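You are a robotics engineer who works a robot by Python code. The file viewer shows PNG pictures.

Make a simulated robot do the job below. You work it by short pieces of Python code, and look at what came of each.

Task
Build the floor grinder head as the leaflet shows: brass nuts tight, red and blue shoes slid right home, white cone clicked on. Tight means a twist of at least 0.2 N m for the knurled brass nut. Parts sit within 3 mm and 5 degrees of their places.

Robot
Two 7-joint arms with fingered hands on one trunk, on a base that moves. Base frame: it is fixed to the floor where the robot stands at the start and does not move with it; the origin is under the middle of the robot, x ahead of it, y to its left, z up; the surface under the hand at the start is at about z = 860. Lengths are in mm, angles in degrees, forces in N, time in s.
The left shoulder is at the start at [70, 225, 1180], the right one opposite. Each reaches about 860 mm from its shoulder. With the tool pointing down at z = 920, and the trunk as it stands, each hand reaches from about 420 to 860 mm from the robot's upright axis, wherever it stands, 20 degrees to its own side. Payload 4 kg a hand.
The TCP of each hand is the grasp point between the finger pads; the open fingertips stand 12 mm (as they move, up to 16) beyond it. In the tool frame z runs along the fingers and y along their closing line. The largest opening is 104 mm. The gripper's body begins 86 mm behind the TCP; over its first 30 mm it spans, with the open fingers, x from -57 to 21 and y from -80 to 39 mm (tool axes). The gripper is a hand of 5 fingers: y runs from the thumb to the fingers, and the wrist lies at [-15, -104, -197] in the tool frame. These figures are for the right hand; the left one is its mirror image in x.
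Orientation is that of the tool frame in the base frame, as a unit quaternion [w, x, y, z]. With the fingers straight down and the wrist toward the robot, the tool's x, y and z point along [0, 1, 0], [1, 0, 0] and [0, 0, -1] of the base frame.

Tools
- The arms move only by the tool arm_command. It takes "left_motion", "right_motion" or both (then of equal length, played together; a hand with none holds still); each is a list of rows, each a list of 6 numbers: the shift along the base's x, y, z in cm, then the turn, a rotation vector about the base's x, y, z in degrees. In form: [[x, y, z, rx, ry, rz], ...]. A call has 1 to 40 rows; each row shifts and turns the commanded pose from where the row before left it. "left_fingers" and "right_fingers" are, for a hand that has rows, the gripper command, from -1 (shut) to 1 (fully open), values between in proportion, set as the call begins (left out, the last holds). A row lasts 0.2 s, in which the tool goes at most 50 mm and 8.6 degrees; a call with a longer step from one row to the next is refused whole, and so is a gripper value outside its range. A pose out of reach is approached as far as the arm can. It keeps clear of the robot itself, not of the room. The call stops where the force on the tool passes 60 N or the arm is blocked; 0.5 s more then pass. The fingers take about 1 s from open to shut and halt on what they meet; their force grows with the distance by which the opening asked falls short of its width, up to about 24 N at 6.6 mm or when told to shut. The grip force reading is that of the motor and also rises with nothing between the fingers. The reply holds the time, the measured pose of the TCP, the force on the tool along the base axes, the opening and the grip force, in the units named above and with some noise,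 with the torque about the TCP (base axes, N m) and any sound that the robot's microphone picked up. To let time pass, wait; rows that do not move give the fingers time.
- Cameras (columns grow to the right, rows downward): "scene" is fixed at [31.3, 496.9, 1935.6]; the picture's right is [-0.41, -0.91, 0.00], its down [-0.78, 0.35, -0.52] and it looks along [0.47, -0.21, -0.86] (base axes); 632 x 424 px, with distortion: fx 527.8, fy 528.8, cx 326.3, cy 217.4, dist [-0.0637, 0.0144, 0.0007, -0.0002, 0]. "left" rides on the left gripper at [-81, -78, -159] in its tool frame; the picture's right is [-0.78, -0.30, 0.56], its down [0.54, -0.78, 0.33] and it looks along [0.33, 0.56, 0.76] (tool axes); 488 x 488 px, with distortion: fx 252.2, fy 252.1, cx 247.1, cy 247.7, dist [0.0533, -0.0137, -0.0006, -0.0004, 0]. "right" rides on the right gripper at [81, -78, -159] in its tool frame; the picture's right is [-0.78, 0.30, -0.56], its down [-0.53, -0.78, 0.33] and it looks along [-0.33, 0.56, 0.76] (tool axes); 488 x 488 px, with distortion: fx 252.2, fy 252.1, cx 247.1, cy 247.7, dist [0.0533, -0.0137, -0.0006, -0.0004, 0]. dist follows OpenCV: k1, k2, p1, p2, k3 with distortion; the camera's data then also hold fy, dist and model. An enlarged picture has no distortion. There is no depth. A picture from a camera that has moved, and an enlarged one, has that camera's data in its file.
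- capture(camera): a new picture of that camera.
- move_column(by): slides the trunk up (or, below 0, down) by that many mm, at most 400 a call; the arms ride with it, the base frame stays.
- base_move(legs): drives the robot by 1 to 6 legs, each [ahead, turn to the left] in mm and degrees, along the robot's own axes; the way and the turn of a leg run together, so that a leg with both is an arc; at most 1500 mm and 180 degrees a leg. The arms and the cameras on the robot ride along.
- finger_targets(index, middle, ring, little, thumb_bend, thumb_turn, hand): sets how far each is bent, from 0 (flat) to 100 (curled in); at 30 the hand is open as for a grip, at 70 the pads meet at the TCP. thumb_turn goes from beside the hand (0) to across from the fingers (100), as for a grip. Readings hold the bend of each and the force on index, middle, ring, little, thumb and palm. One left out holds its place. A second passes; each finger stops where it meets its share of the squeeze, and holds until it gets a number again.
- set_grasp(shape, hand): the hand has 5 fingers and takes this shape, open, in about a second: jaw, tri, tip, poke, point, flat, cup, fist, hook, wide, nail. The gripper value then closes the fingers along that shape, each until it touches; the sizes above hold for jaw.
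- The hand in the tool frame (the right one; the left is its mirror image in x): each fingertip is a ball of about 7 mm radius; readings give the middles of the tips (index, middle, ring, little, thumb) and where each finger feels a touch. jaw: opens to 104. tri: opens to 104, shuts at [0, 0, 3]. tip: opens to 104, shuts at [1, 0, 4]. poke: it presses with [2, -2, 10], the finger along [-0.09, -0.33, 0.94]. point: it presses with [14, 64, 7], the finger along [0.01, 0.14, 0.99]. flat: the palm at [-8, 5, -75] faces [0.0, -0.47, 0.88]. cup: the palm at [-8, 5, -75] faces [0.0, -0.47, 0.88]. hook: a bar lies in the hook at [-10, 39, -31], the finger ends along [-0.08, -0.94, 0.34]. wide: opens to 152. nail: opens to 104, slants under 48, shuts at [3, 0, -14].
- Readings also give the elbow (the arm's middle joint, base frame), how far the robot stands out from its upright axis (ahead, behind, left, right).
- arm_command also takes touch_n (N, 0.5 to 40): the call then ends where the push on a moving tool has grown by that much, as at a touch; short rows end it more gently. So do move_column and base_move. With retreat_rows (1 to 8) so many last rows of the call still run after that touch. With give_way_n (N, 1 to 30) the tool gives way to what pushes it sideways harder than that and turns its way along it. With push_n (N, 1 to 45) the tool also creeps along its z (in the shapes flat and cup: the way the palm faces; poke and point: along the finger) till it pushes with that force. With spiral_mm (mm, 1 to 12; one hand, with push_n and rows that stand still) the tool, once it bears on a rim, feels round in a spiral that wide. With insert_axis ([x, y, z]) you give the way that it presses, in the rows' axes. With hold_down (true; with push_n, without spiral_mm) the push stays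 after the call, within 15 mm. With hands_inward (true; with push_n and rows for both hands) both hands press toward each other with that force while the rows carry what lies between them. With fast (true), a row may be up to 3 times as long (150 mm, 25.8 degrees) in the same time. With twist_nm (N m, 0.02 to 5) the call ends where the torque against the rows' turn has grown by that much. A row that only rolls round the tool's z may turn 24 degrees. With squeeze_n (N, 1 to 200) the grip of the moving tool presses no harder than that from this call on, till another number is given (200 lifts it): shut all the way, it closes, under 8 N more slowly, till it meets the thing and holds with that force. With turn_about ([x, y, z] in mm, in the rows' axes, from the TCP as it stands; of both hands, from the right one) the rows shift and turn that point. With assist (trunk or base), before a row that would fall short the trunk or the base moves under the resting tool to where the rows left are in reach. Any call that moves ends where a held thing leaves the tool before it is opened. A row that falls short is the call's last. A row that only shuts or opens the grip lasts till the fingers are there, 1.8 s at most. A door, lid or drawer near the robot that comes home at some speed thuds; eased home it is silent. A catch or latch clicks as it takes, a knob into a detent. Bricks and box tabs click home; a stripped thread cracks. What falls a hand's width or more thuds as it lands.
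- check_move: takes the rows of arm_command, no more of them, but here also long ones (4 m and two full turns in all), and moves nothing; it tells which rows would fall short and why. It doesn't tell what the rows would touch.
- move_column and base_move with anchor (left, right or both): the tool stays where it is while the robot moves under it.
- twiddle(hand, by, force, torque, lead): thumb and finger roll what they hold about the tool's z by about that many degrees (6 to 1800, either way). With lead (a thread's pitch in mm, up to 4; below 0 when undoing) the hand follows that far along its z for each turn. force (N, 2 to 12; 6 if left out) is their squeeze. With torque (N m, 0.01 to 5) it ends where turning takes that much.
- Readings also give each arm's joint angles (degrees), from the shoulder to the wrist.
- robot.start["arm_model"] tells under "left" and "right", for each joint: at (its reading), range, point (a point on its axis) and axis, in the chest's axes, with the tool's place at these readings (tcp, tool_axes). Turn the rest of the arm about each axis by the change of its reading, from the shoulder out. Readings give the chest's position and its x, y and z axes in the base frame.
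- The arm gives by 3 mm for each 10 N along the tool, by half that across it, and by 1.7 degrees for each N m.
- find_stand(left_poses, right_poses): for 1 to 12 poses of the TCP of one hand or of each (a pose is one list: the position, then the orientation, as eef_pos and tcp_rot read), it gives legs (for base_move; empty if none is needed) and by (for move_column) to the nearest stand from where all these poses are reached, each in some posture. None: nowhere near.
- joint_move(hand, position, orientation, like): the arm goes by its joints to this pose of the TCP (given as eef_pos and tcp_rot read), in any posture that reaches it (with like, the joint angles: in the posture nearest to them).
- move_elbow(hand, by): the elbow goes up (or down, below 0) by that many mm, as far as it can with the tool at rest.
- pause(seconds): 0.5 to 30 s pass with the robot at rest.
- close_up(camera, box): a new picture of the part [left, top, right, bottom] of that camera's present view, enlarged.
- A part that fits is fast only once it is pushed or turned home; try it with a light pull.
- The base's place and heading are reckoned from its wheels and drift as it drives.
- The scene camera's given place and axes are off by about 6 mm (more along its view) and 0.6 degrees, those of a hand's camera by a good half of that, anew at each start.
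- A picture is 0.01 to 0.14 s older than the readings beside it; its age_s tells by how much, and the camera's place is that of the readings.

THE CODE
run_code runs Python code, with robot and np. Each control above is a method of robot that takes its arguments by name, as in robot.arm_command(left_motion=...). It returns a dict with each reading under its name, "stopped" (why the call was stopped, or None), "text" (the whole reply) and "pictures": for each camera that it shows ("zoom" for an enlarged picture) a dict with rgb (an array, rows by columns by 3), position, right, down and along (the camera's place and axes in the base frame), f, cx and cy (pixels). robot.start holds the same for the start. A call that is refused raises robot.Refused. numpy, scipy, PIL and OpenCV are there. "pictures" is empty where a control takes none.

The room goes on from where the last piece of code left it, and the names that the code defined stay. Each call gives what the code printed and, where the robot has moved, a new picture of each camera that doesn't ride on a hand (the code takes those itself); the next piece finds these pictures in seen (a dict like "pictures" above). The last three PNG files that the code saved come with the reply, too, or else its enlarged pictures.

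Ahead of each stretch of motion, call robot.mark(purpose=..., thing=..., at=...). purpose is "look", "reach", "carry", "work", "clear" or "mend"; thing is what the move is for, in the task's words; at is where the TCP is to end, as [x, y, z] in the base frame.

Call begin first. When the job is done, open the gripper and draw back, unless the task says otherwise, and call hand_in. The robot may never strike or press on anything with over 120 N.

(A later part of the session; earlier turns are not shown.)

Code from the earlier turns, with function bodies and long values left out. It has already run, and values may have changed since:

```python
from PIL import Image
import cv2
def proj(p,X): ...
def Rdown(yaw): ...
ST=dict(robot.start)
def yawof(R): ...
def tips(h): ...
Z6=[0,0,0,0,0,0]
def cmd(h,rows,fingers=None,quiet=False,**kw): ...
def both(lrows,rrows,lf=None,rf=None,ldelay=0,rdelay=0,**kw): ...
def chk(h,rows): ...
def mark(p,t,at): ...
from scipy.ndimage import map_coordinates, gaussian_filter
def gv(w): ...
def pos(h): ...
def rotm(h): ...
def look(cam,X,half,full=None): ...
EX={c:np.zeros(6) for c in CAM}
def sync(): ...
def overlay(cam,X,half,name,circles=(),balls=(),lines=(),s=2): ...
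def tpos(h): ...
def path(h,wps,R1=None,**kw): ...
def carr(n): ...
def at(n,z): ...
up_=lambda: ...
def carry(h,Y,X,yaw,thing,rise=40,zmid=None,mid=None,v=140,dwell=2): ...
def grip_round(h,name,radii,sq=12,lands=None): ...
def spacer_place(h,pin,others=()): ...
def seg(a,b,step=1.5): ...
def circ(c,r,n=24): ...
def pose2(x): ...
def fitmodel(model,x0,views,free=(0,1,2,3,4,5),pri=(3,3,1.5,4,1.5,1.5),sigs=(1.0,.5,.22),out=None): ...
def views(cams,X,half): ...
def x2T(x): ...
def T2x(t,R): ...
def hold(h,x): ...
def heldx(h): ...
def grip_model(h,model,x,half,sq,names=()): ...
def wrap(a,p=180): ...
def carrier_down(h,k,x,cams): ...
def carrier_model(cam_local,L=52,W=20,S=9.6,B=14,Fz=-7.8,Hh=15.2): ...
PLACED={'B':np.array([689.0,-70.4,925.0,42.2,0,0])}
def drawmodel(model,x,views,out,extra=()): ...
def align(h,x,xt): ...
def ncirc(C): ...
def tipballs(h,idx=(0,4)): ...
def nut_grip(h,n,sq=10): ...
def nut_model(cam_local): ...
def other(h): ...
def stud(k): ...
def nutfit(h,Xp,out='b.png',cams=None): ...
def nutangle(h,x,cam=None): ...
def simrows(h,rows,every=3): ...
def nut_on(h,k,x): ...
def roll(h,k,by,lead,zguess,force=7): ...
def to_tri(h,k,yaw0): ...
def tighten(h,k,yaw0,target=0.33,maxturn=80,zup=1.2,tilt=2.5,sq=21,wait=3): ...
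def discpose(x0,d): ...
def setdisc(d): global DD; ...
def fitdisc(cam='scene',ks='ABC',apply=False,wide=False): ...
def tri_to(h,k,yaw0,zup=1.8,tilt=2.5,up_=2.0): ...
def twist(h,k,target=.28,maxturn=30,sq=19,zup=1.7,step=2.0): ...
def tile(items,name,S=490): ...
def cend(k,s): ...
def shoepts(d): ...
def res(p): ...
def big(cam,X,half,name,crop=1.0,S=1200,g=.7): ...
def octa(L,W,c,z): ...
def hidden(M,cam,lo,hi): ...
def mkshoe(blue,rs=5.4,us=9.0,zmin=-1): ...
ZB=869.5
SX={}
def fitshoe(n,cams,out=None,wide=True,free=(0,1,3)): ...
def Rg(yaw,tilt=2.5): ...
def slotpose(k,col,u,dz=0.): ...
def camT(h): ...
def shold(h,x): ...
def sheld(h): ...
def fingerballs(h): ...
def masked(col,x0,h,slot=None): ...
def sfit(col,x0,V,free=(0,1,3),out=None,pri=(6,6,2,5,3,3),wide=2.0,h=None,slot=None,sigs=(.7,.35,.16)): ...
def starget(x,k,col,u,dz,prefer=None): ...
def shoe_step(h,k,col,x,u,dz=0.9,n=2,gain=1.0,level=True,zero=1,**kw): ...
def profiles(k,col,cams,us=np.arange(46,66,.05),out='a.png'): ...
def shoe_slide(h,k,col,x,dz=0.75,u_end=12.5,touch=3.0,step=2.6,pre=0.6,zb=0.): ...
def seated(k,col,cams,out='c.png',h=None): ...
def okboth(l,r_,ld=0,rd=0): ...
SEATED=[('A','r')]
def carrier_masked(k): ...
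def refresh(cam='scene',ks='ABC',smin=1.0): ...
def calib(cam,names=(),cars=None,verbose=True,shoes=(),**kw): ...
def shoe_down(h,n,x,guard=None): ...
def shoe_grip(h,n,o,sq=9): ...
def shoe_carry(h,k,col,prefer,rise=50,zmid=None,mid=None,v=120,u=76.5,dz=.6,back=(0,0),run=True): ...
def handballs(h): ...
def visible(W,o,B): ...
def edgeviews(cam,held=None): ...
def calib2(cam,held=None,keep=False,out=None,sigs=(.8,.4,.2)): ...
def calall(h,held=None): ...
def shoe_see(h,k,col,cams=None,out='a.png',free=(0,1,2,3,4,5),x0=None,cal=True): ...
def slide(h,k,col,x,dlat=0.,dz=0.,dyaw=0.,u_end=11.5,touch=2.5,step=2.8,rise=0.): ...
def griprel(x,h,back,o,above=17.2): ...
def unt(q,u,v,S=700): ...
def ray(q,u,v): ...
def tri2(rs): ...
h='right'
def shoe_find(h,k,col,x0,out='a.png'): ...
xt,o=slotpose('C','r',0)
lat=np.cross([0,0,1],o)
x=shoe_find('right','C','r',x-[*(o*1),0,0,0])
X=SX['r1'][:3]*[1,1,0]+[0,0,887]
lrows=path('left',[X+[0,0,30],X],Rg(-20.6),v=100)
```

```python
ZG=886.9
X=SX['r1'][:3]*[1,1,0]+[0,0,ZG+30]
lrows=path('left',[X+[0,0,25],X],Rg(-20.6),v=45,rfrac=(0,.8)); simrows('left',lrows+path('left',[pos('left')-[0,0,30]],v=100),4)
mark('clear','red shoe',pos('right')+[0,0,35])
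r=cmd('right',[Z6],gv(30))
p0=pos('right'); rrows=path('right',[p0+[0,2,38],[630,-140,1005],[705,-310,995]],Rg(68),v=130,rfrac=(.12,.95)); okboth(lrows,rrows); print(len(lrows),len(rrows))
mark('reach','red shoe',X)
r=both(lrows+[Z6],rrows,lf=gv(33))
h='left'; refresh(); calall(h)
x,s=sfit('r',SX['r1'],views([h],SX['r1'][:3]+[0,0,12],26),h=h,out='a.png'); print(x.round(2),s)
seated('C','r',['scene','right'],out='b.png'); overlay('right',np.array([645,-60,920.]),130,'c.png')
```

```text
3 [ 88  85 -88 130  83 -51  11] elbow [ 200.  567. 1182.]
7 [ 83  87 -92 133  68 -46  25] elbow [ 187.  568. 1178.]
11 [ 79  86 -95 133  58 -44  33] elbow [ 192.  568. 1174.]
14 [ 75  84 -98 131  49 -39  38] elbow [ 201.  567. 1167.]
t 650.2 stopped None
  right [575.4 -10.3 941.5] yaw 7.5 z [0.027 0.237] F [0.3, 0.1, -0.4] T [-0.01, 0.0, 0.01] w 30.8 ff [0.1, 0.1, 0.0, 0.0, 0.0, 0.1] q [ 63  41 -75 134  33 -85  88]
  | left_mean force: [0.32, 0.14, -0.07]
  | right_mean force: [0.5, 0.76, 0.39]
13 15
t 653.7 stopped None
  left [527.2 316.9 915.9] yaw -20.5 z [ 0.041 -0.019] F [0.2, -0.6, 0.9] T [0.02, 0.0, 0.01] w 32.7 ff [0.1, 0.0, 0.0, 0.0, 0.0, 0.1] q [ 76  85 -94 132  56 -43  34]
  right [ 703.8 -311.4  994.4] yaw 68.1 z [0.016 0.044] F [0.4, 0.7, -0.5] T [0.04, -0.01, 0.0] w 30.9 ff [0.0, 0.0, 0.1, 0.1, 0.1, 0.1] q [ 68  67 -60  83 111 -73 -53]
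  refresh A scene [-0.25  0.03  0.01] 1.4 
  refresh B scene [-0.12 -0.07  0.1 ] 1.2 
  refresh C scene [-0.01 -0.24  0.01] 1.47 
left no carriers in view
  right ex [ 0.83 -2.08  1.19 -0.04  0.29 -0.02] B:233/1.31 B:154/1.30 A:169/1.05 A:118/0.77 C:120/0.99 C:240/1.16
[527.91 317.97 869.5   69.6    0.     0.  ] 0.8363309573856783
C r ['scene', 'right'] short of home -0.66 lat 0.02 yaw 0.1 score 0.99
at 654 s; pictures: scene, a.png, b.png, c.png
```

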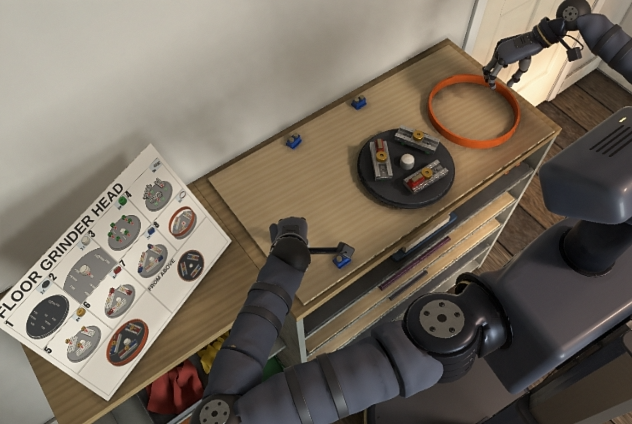

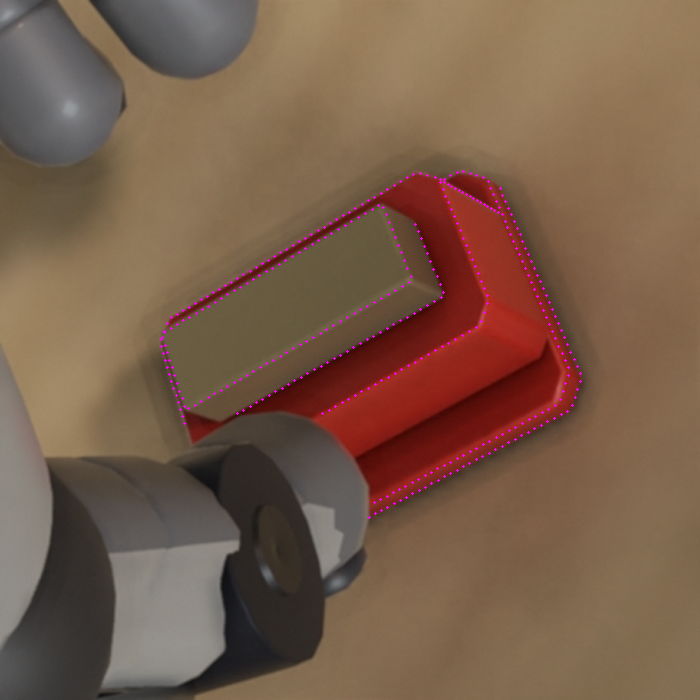

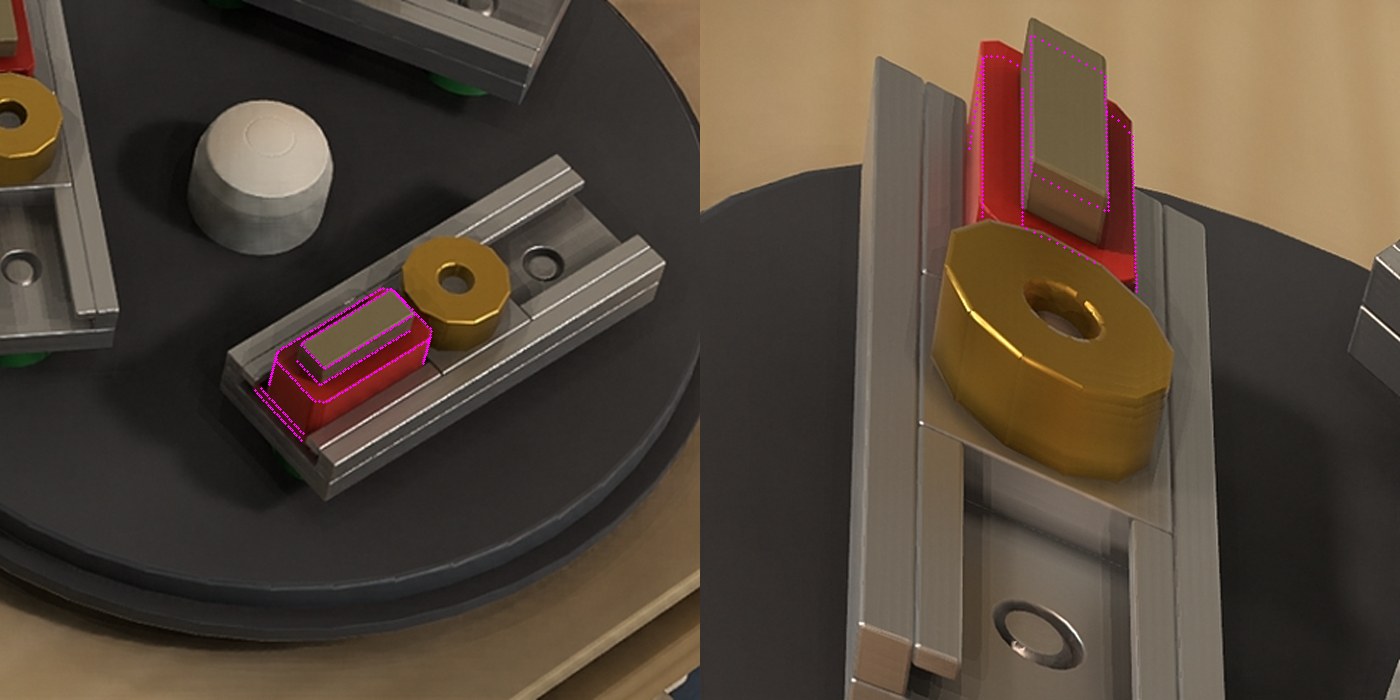

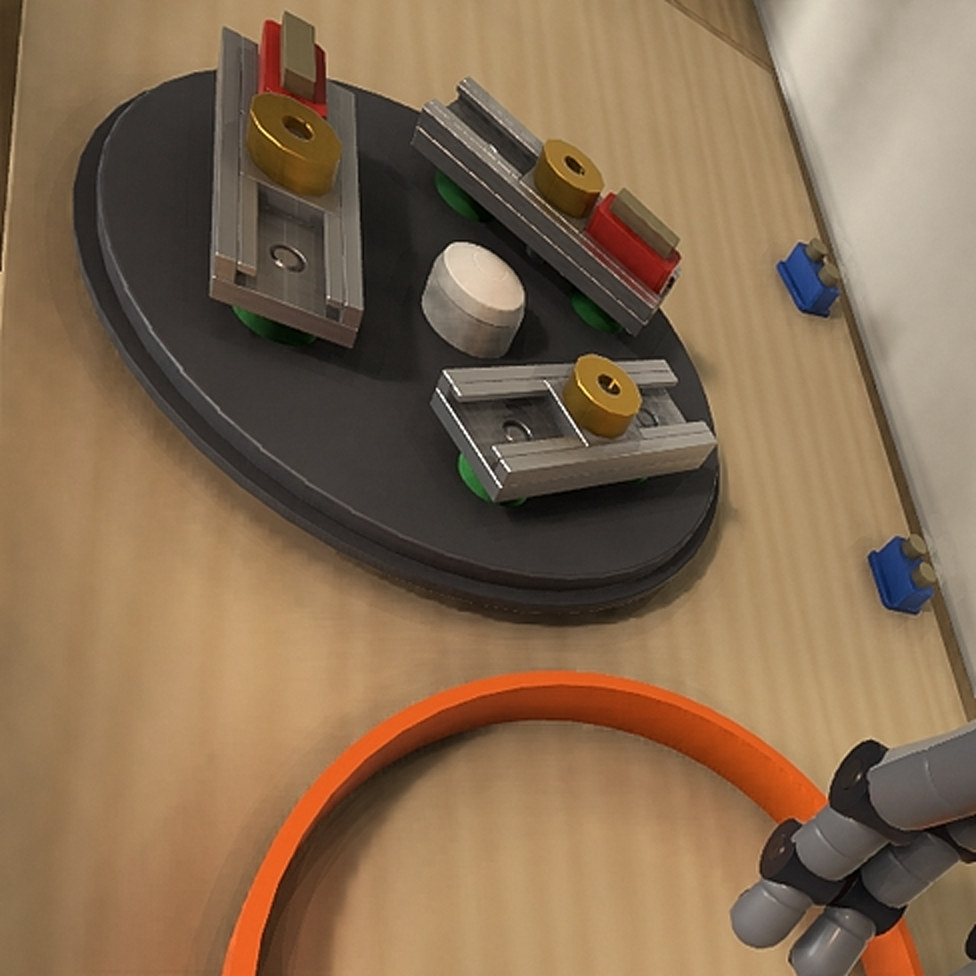

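```python
def seated(k,col,cams,out='c.png',h=None):
    x0,o=slotpose(k,col,32,.7); V=views(cams,x0[:3]+[0,0,14],30)
    x,s=sfit(col,x0,V,h=h,slot=k,free=(0,1,2,3),wide=1.5,pri=(4,4,3,2,1.5,1.5),out=out,sigs=(.5,.3,.16))
    d=x[:3]-x0[:3]; print(k,col,cams,'short of home %.2f'%(d@o),'lat %.2f'%(d@np.cross([0,0,1],o)),'z %.2f'%(d[2]+.7),'yaw %.1f'%(x[3]-x0[3]),'score %.2f'%s); return x
for k in 'AC':
    seated(k,'r',['scene','right'],out='a.png')
for k in 'ABC':
    V=views(['scene','right'],PLACED[k][:3],58); xc,s=fitmodel(carrier_masked(k),PLACED[k],V,free=(0,1,2,3,4,5),sigs=(.5,.22),pri=(3,3,3,2,2,2)); print(k,(xc-PLACED[k]).round(2),round(s,2),xc[2].round(2))
q,M,im=big('right',slotpose('C','b',52,4)[0][:3],26,'b.png')
xt,o=slotpose('C','b',52); lat=np.cross([0,0,1],o); ls=np.arange(-22,22,.04); zs=np.arange(10,-9,-.04)
W=xt[:3]+ls[None,:,None]*lat+zs[:,None,None]*[0,0,1]; uv=proj(q,W.reshape(-1,3)); z=look('right',slotpose('C','b',52,4)[0][:3],26)
im=np.stack([map_coordinates(z['rgb'][...,j].astype(float),[uv[:,1],uv[:,0]],order=1) for j in range(3)],-1).reshape(len(zs),len(ls),3); im=(255*(im/255)**.6).astype(np.uint8).copy()
for zz in range(-8,10):
    Y=int((10-zz)/.04); cv2.line(im,(0,Y),(10,Y),(255,255,0),1); cv2.line(im,(545,Y),(555,Y),(255,255,0),1); cv2.putText(im,str(zz),(12,Y+4),0,.4,(255,255,0))
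for l in range(-20,21,5):
    X_=int((l+22)/.04); cv2.line(im,(X_,0),(X_,10),(255,255,0),1)
Image.fromarray(im).save('c.png')
```

```text
A r ['scene', 'right'] short of home 0.65 lat 0.30 z 0.73 yaw -0.2 score 1.06
C r ['scene', 'right'] short of home 0.12 lat 0.39 z 1.34 yaw 0.2 score 1.05
A [ 0.1  -0.09 -0.24 -0.1   0.32  0.07] 1.32 924.9
B [-0.05 -0.    0.03  0.06 -0.14  0.33] 1.31 924.9
C [-0.07  0.07  0.2   0.1   0.37 -0.05] 1.34 925.3
at 654 s; pictures: a.png, b.png, c.png
```

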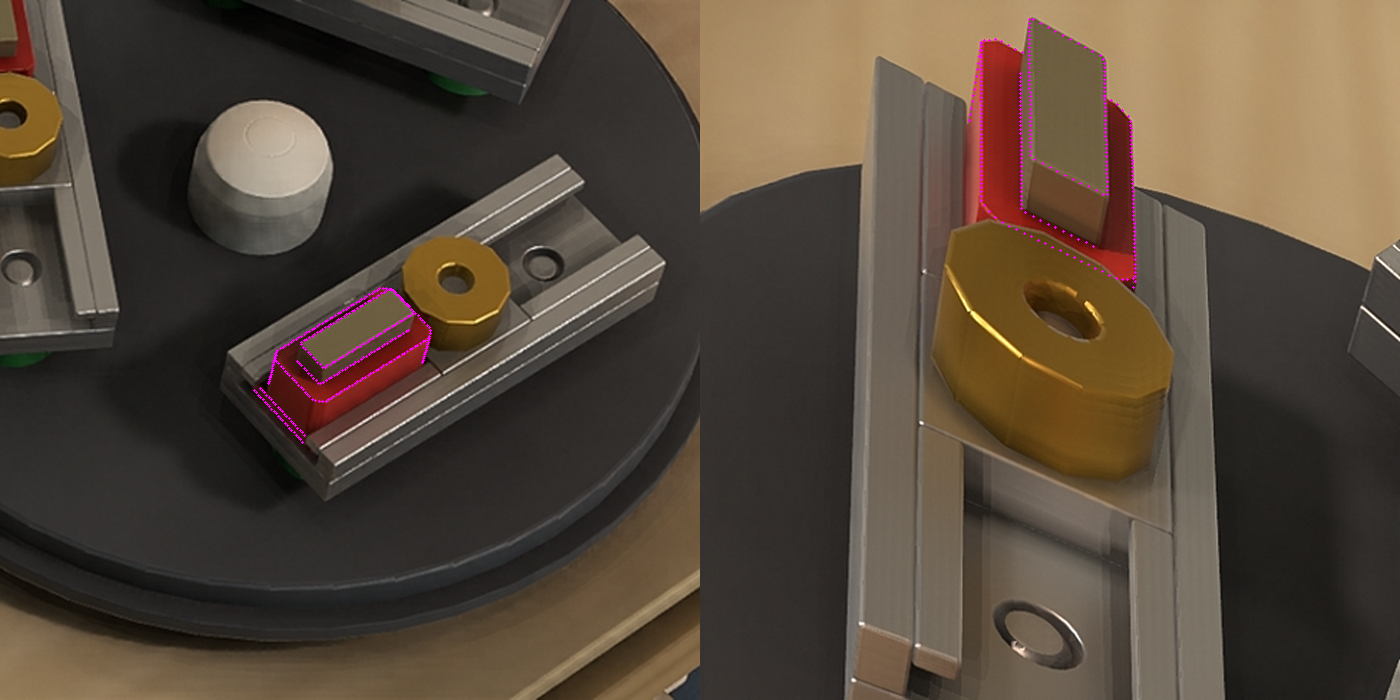

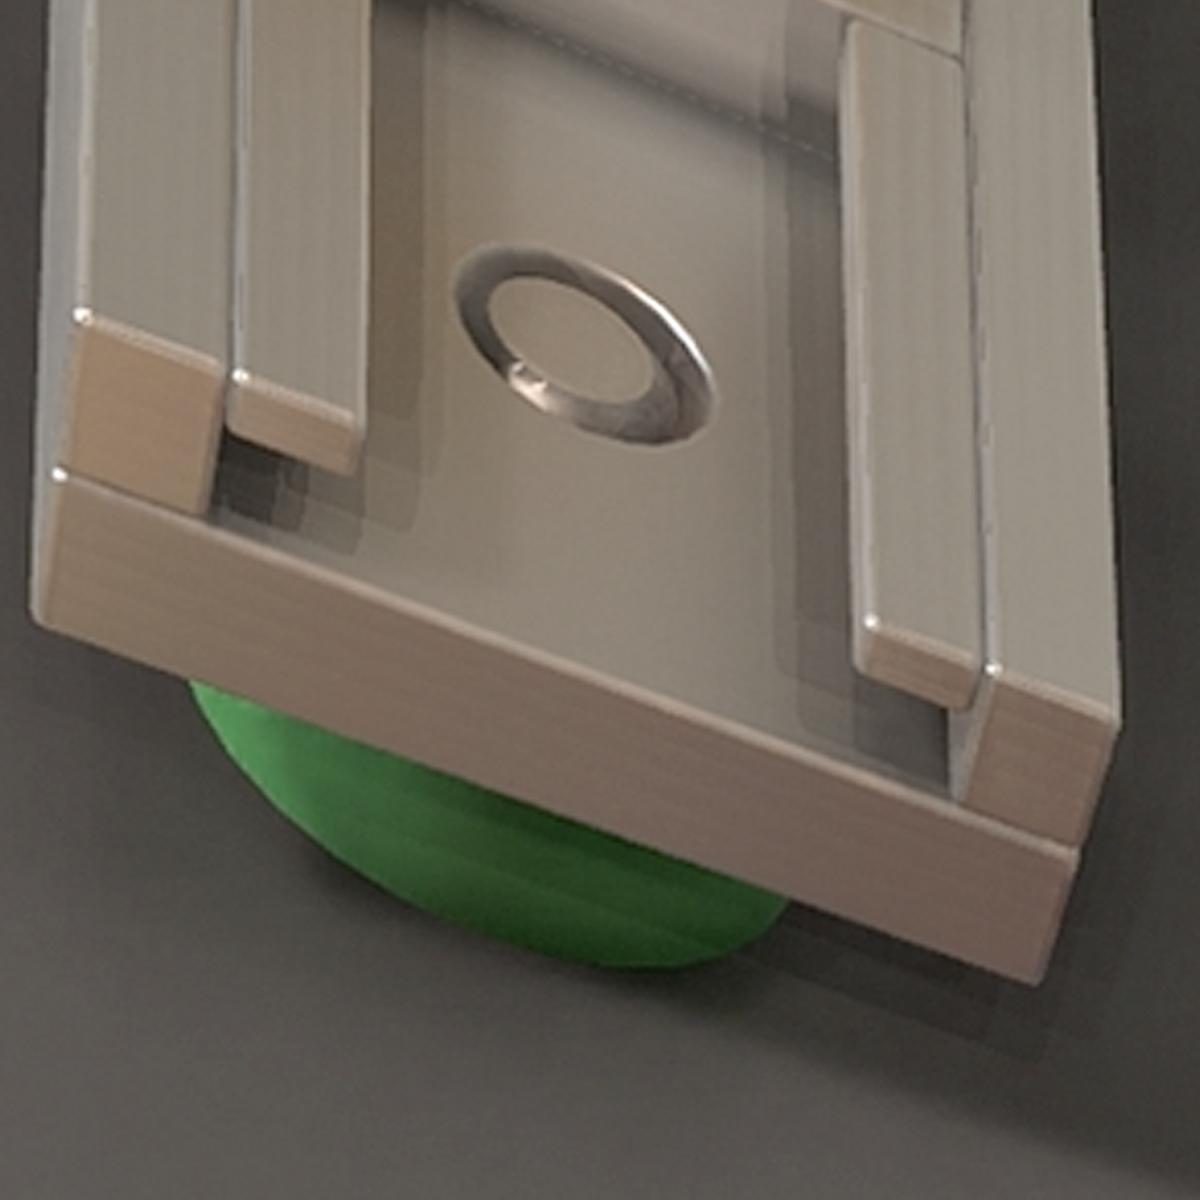

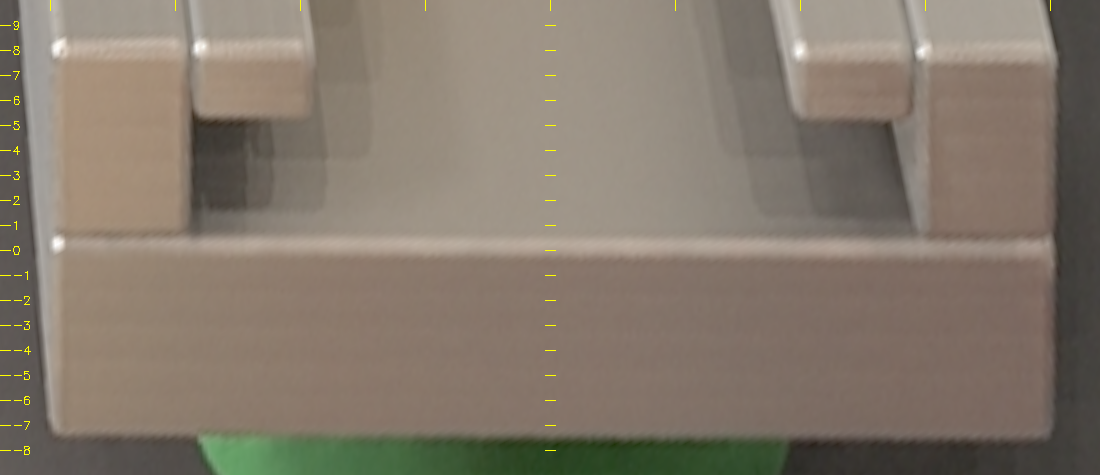

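```python
DZ=1.35; ZG=886.7; h='left'
x,s=sfit('r',SX['r1'],views([h],SX['r1'][:3]+[0,0,12],26),h=h)
x,o=shoe_down(h,'r1',x)
```

```text
t 655.0 stopped None
  left [527.7 319.8 887.4] yaw -20.6 z [ 0.044 -0.012] F [0.2, -0.5, 0.7] T [-0.02, -0.03, 0.02] w 32.7 ff [0.0, 0.1, 0.1, 0.1, 0.0, 0.0] q [ 73  84 -96 131  49 -40  38]
left calib  ex [0. 0. 0. 0. 0. 0.] max res 0.00
[528.15 319.47 869.5   69.48   0.     0.  ] score 0.77 shoe from TCP [-0.2  0.5 17.9] dyaw 0.0
at 655 s; pictures: scene, a.png
```

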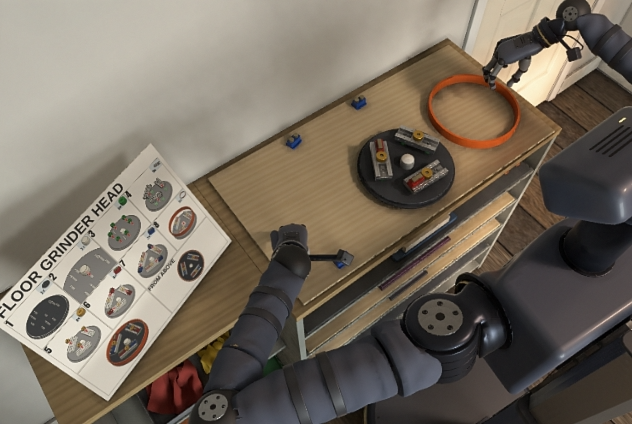

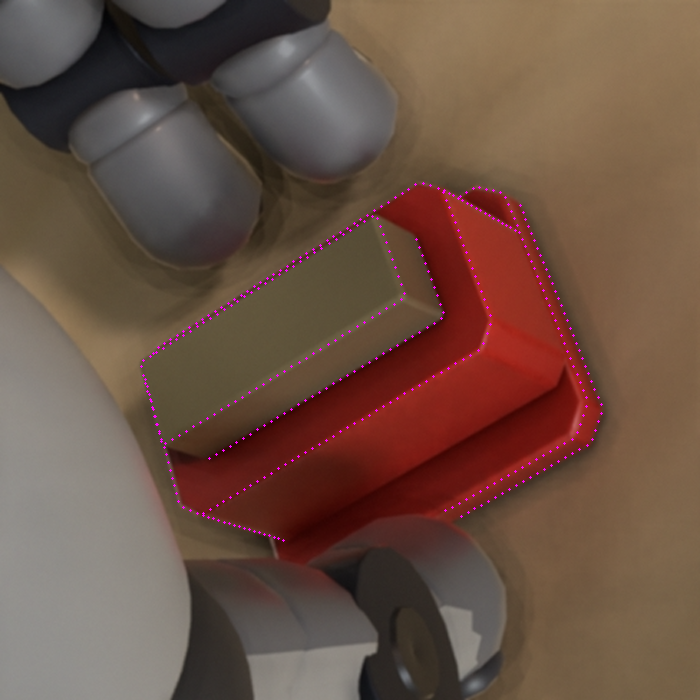

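```python
def shoe_grip(h,n,o,sq=8,dz=None):
    if abs(o[0])>3 or abs(o[1])>2.5 or abs(o[2]-(ZG-ZB))>2.2: raise Exception('not centred')
    dz=float(np.clip(ZG-tpos(h)[2],-1.5,1.)*.8) if dz is None else dz
    z0=tpos(h)[2]+dz; r=cmd(h,[[0,0,dz/10,0,0,0]]+[Z6]*3,-1,squeeze_n=sq)
    if ST[h+'_finger forces'][4]<sq*.6: r=cmd(h,[Z6]*3)
    calib(h); EX[h][2]+=(z0+tpos(h)[2])/2-tpos(h)[2]
    x,s=sfit(n[0],SX[n],views([h],SX[n][:3]+[0,0,12],26),free=(0,1,3),wide=1.2,h=h,out='b.png')
    o=Rdown(yawof(rotm(h))).T@(x[:3]-tpos(h)); print(x.round(2),'score %.2f'%s,'shoe from TCP',o.round(1),'tips z',((tips(h)-pos(h)+tpos(h))[[0,1,4],2]-ZB).round(1))
    shold(h,x); return x
x=shoe_grip('left','r1',o,dz=-.8)
rows=shoe_carry('left','B','r',-30,rise=60,mid=(560,20),zmid=990,v=150,dz=DZ,run=False); chk('left',rows); simrows('left',rows,4)
```

```text
t 656.9 stopped None
  left [526.8 318.  885.9] yaw -20.5 z [ 0.044 -0.012] F [-0.2, -0.3, 0.4] T [0.01, 0.02, 0.0] w 13.7 ff [3.1, 4.3, 0.0, 0.0, 7.5, 0.0] q [ 72  84 -96 130  49 -40  38]
  | left_mean force: [-0.05, -0.14, -0.04]
  | left_touch: [[-9.3, 8.9, 4.6], [9.1, 7.8, 4.9], -, -, [-0.2, -8.7, 3.4]]
  | right_mean force: [-0.15, 0.1, 0.2]
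left calib  ex [0. 0. 0. 0. 0. 0.] max res 0.00
[526.54 318.04 869.5   71.09   0.     0.  ] score 0.81 shoe from TCP [-0.  -0.3 16.8] tips z [13.8 14.1 13. ]
22 rows, turn [  0.    0.  -32.5]
check left every row is in reach
left fingertips at the last pose, as now bent (base frame): [[629.0, -135.0, 931.0], [642.0, -124.0, 931.0], [641.0, -96.0, 996.0], [650.0, -89.0, 1001.0], [618.0, -107.0, 931.0]]
3 [ 79  86 -91 133  63 -46  29] elbow [ 188.  566. 1180.]
7 [ 83  75 -88 135  66 -53  31] elbow [ 252.  557. 1175.]
11 [ 86  40 -87 128  60 -64  47] elbow [ 424.  453. 1168.]
15 [ 85  15 -88 107  61 -60  40] elbow [ 492.  330. 1159.]
19 [ 82   6 -90  93  60 -56  36] elbow [ 501.  276. 1142.]
21 [ 81   7 -91  92  60 -54  35] elbow [ 500.  282. 1138.]
at 657 s; pictures: scene, b.png
```

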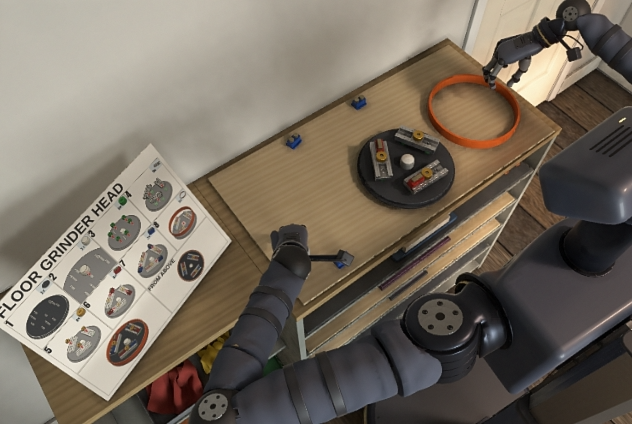

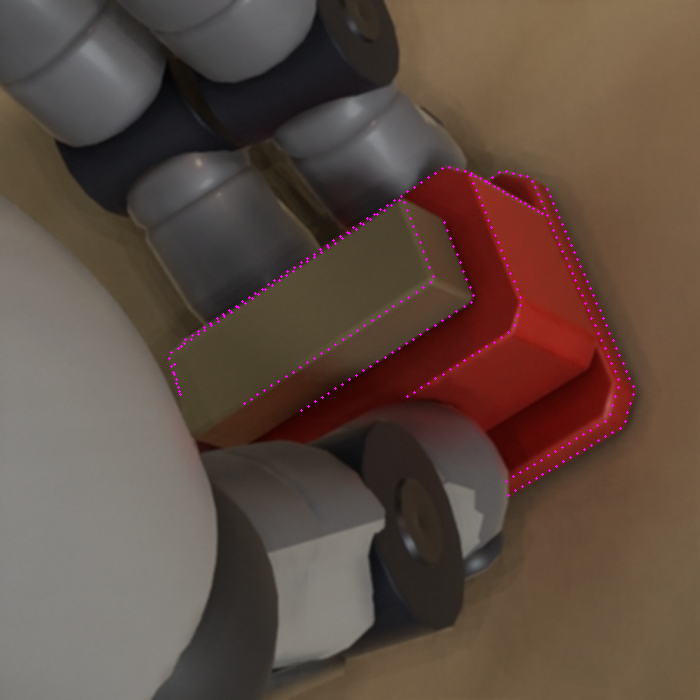

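```python
r=shoe_carry('left','B','r',-30,rise=60,mid=(565,0),zmid=990,v=150,dz=DZ)
x=shoe_see('left','B','r')
```

```text
22 rows, turn [  0.    0.  -32.5]
t 662.0 stopped None
  left [ 628.2 -120.1  933.9] yaw -53.1 z [ 0.025 -0.033] F [0.6, -0.3, -1.5] T [-0.01, -0.03, -0.01] w 13.0 ff [2.8, 4.2, 0.0, 0.0, 7.1, 0.0] q [ 82   6 -90  92  61 -55  34]
  | left_mean force: [-0.03, -0.03, -0.72]
  | left_touch: [[-8.8, 9.1, 4.4], [9.4, 7.7, 4.6], -, -, [-0.6, -9.1, 3.3]]
  | right_mean force: [0.39, -0.1, -0.09]
  left ex [-0.33 -0.63  0.62  0.03 -0.06  0.01] B:34/0.93 A:79/0.99 C:213/1.28
  right ex [-0.22 -0.48  1.65 -0.27  0.23 -0.19] B:147/1.43 C:109/1.02 C:214/1.09
score 0.86 moved in hand [-0.6  0.1  0.2  0.5  1.6 -0.1] | nose u,lat,z [58.59  1.25  0.44] tail [94.57  1.48  1.57] yaw err 0.4 roll 0.1 TCP above foot 16.6
at 662 s; pictures: scene, a.png
```

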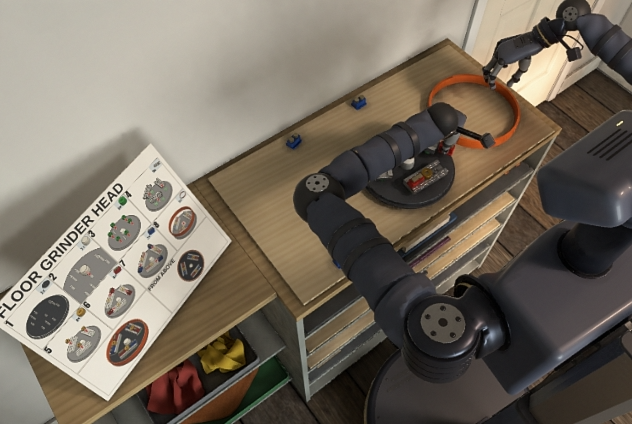

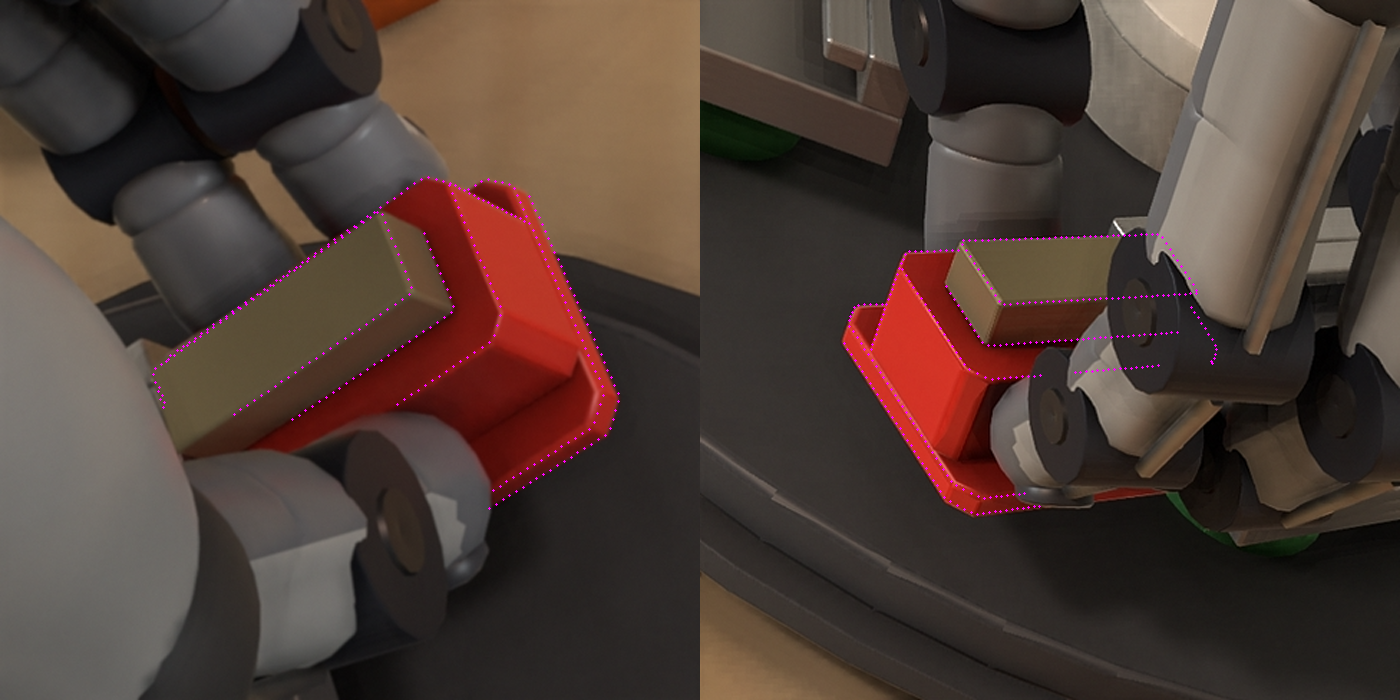

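```python
def fingerballs(h):
    R=rotm(h); T=tips(h)-pos(h)+tpos(h); B=[]
    def chain(P0,pts):
        for (a,ra),(b,rb) in zip(pts[:-1],pts[1:]):
            for f in np.linspace(0,1,5): B.append((P0+R@(np.array(a)*(1-f)+np.array(b)*f),ra*(1-f)+rb*f))
    chain(T[4],[((0,0,0),7.8),((0,-10,-19),11),((0,-15,-55),11)])
    for i in (0,1): chain(T[i],[((0,0,0),7.6),((0,12,-11),10.5),((0,25,-32),12),((0,22,-75),11)])
    return B
h='left'
calib2('left',x,keep=True,out='b.png',sigs=(.5,.2)); calib2('right',x,keep=True,out='c.png',sigs=(.5,.2))
x=shoe_see('left','B','r',cal=False)
x2=shoe_see('left','B','r',cal=False,free=(0,1,2,3),out=None)
```

```text
left ex [-0.34 -0.64  0.61  0.03 -0.07  0.01] B:35/0.96 A:79/0.97 C:213/1.28
  right ex [-0.17 -0.51  1.72 -0.28  0.23 -0.19] B:51/1.27 B:146/1.45 C:110/1.01 C:209/1.07
score 0.92 moved in hand [-0.7  0.1  0.2  0.5  1.7 -0.1] | nose u,lat,z [58.6   1.25  0.41] tail [94.58  1.5   1.58] yaw err 0.4 roll 0.1 TCP above foot 16.6
score 0.85 moved in hand [-0.5  0.3  0.3  0.7  0.   0. ] | nose u,lat,z [58.32  1.15  1.07] tail [94.32  1.51  1.18] yaw err 0.6 roll 0.2 TCP above foot 16.4
at 662 s; pictures: b.png, c.png, a.png
```

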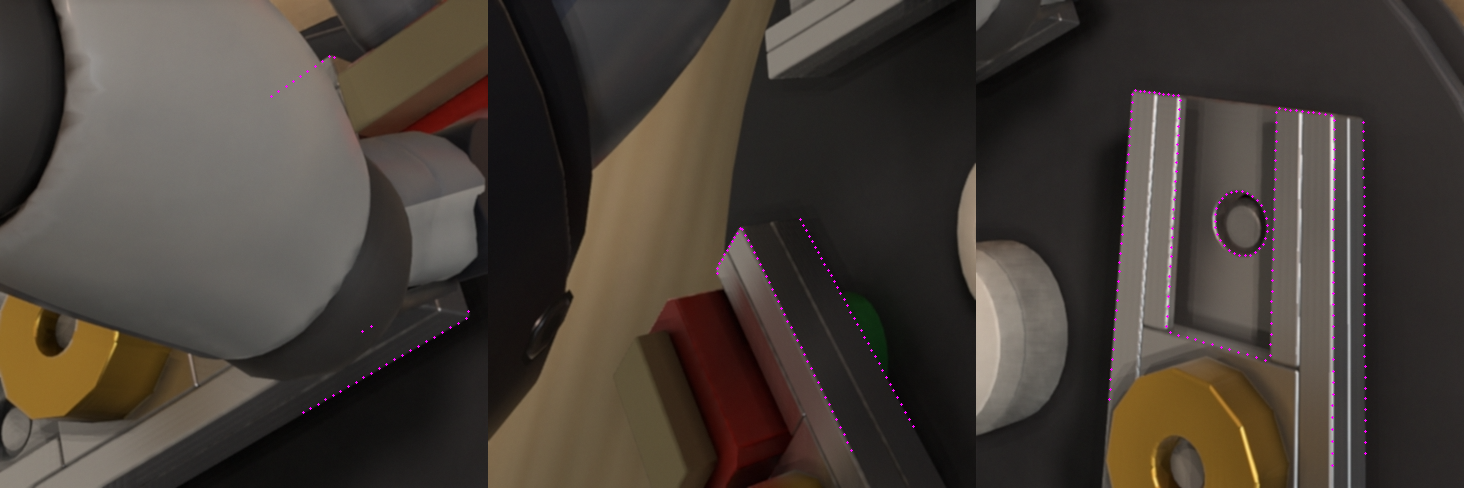

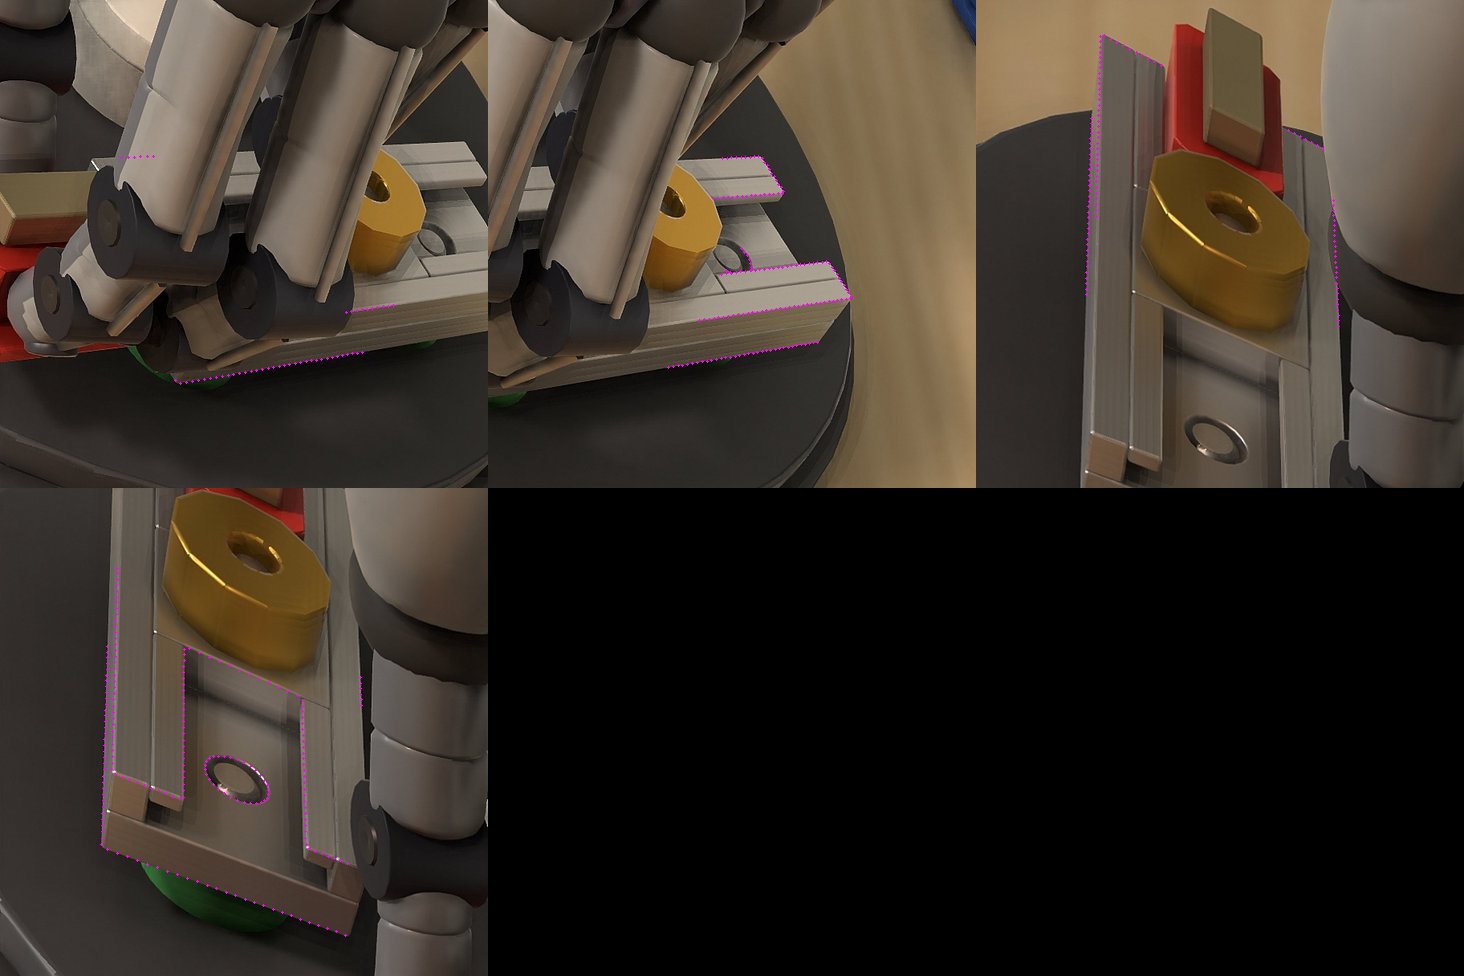

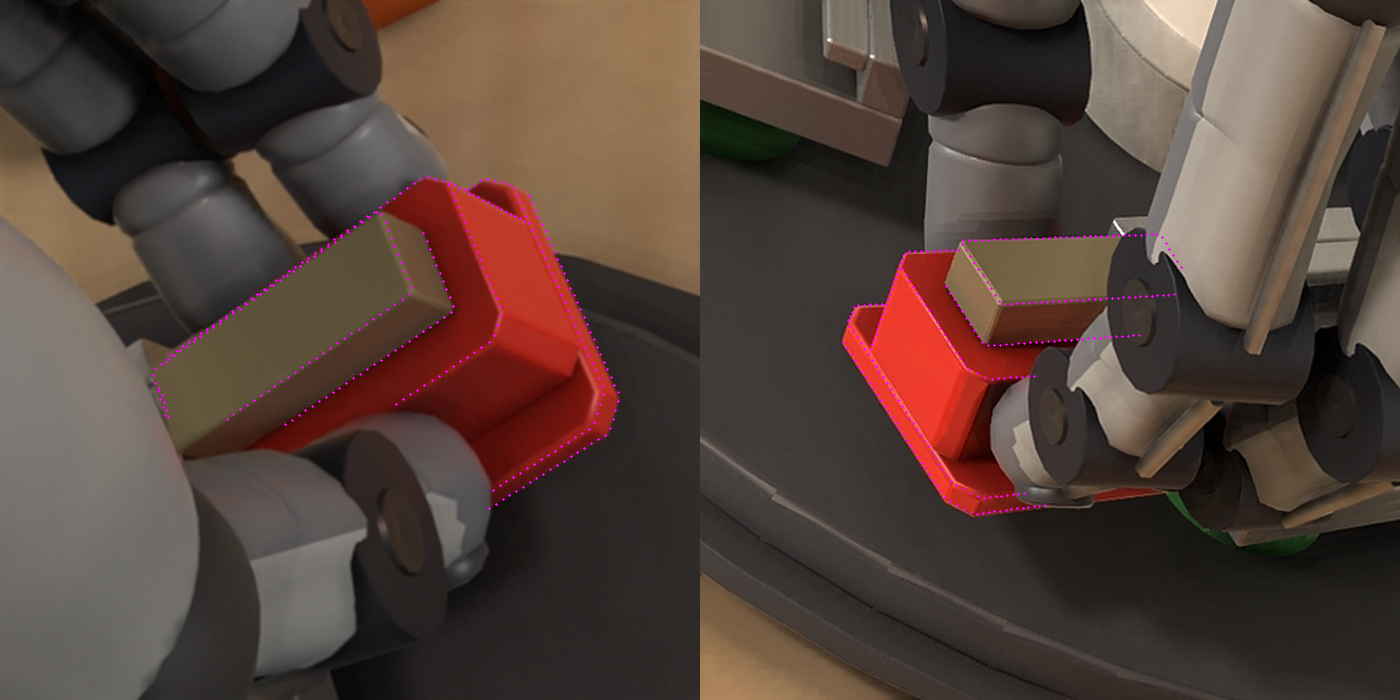

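```python
shold(h,x); xx=x.copy(); xx[4]*=.8
r=shoe_step('left','B','r',xx,54.2,dz=DZ+.1,n=3,gain=.95)
x=shoe_see('left','B','r')
```

```text
shift [2.09 3.4  0.44] turn [ 0.8 -1.3 -0.4]
t 663.2 stopped None
  left [ 629.2 -116.7  935.5] yaw -53.5 z [ 0.044 -0.016] F [0.2, -0.6, -1.1] T [0.04, 0.01, 0.02] w 12.6 ff [2.5, 5.2, 0.0, 0.1, 7.6, 0.0] q [ 82   7 -90  92  60 -56  34]
  | left_touch: [[-8.9, 7.4, 4.2], [8.0, 8.0, 4.3], -, -, [0.4, -10.0, 3.1]]
  left ex [ 0.31 -0.02  0.38  0.01  0.03 -0.04] B:31/0.86 A:79/0.98 C:214/1.30
  right ex [ 0.05 -0.39  1.8  -0.29  0.25 -0.15] B:50/1.48 B:147/1.42 C:120/1.19 C:226/1.09
score 0.93 moved in hand [-0.4  0.1  0.1 -0.2  0.7 -0.3] | nose u,lat,z [55.   -1.1   1.89] tail [90.99 -1.22  2.61] yaw err -0.2 roll -0.1 TCP above foot 16.5
at 663 s; pictures: scene, a.png
```

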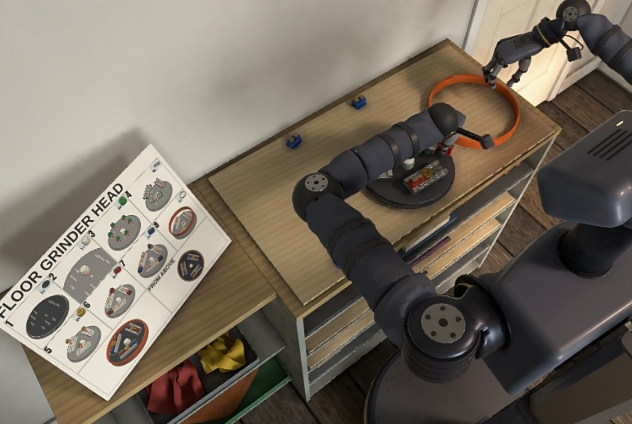

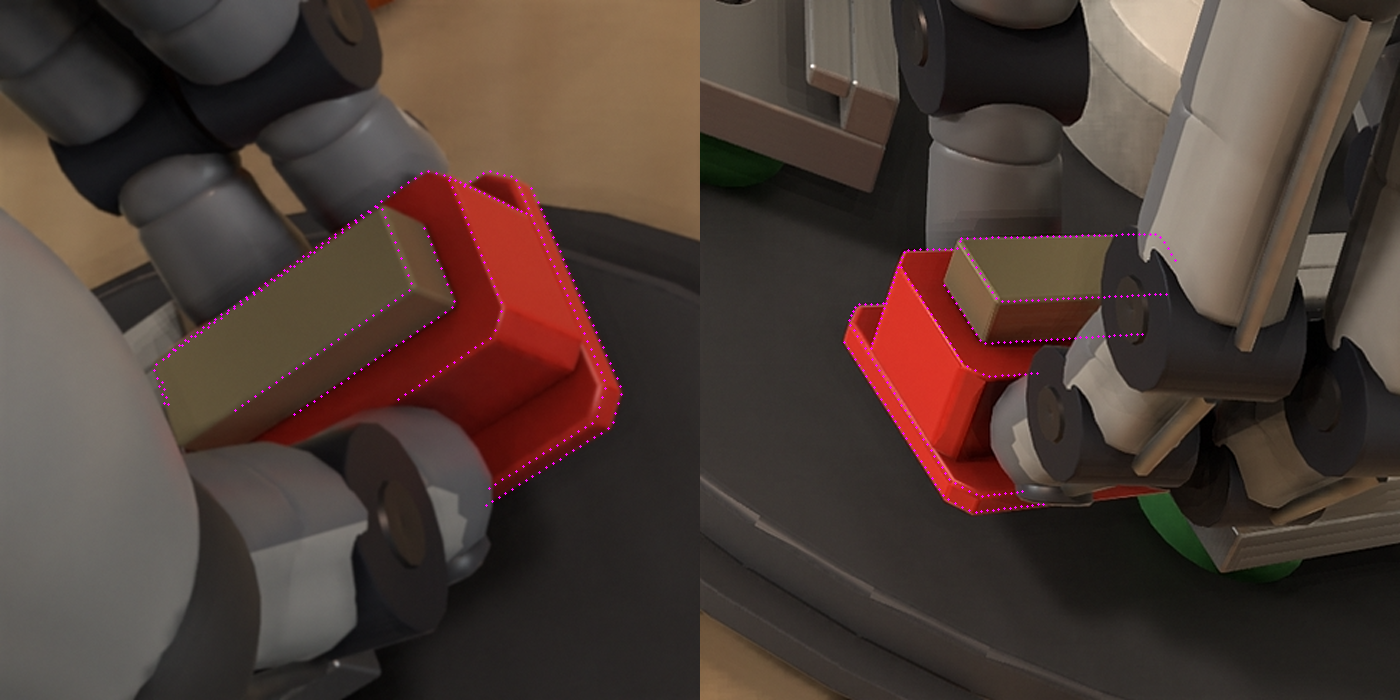

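```python
shold(h,x)
r=slide('left','B','r',x,dlat=.7,dz=-.35,dyaw=.1,touch=3.)
x=shoe_see('left','B','r')
```

```text
21 rows
t 665.1 stopped stopped in row 7 (left hand): the force on the tool changed by as much as was asked; the commanded pose now lies on the row's line, as far along as the tool got
  left [ 632.  -115.1  935.6] yaw -53.6 z [ 0.044 -0.017] F [-0.6, -0.9, -0.9] T [-0.03, 0.01, 0.04] w 11.7 ff [2.6, 4.4, 0.1, 0.0, 7.0, 0.1] q [ 82   7 -90  92  61 -55  33]
  | left_touch: [[-8.1, 9.3, 3.0], [9.5, 7.7, 3.1], -, -, [0.1, -10.2, 2.8]]
  | stopped in row 7 (left hand): the force on the tool changed by as much as was asked; the commanded pose now lies on the row's line, as far along as the tool got
  left ex [ 1.23 -0.36 -0.4  -0.03  0.04  0.03] B:45/0.99 A:79/0.98 C:213/1.30
  right ex [-0.14 -0.56  1.67 -0.27  0.19 -0.17] B:45/1.44 B:138/1.44 C:120/1.18 C:240/1.13
score 0.92 moved in hand [-0.7 -0.9 -0.4  0.8  3.3 -0.6] | nose u,lat,z [52.49  0.31 -0.27] tail [88.37  0.65  2.58] yaw err 0.5 roll -0.8 TCP above foot 16.9
at 665 s; pictures: scene, a.png
```

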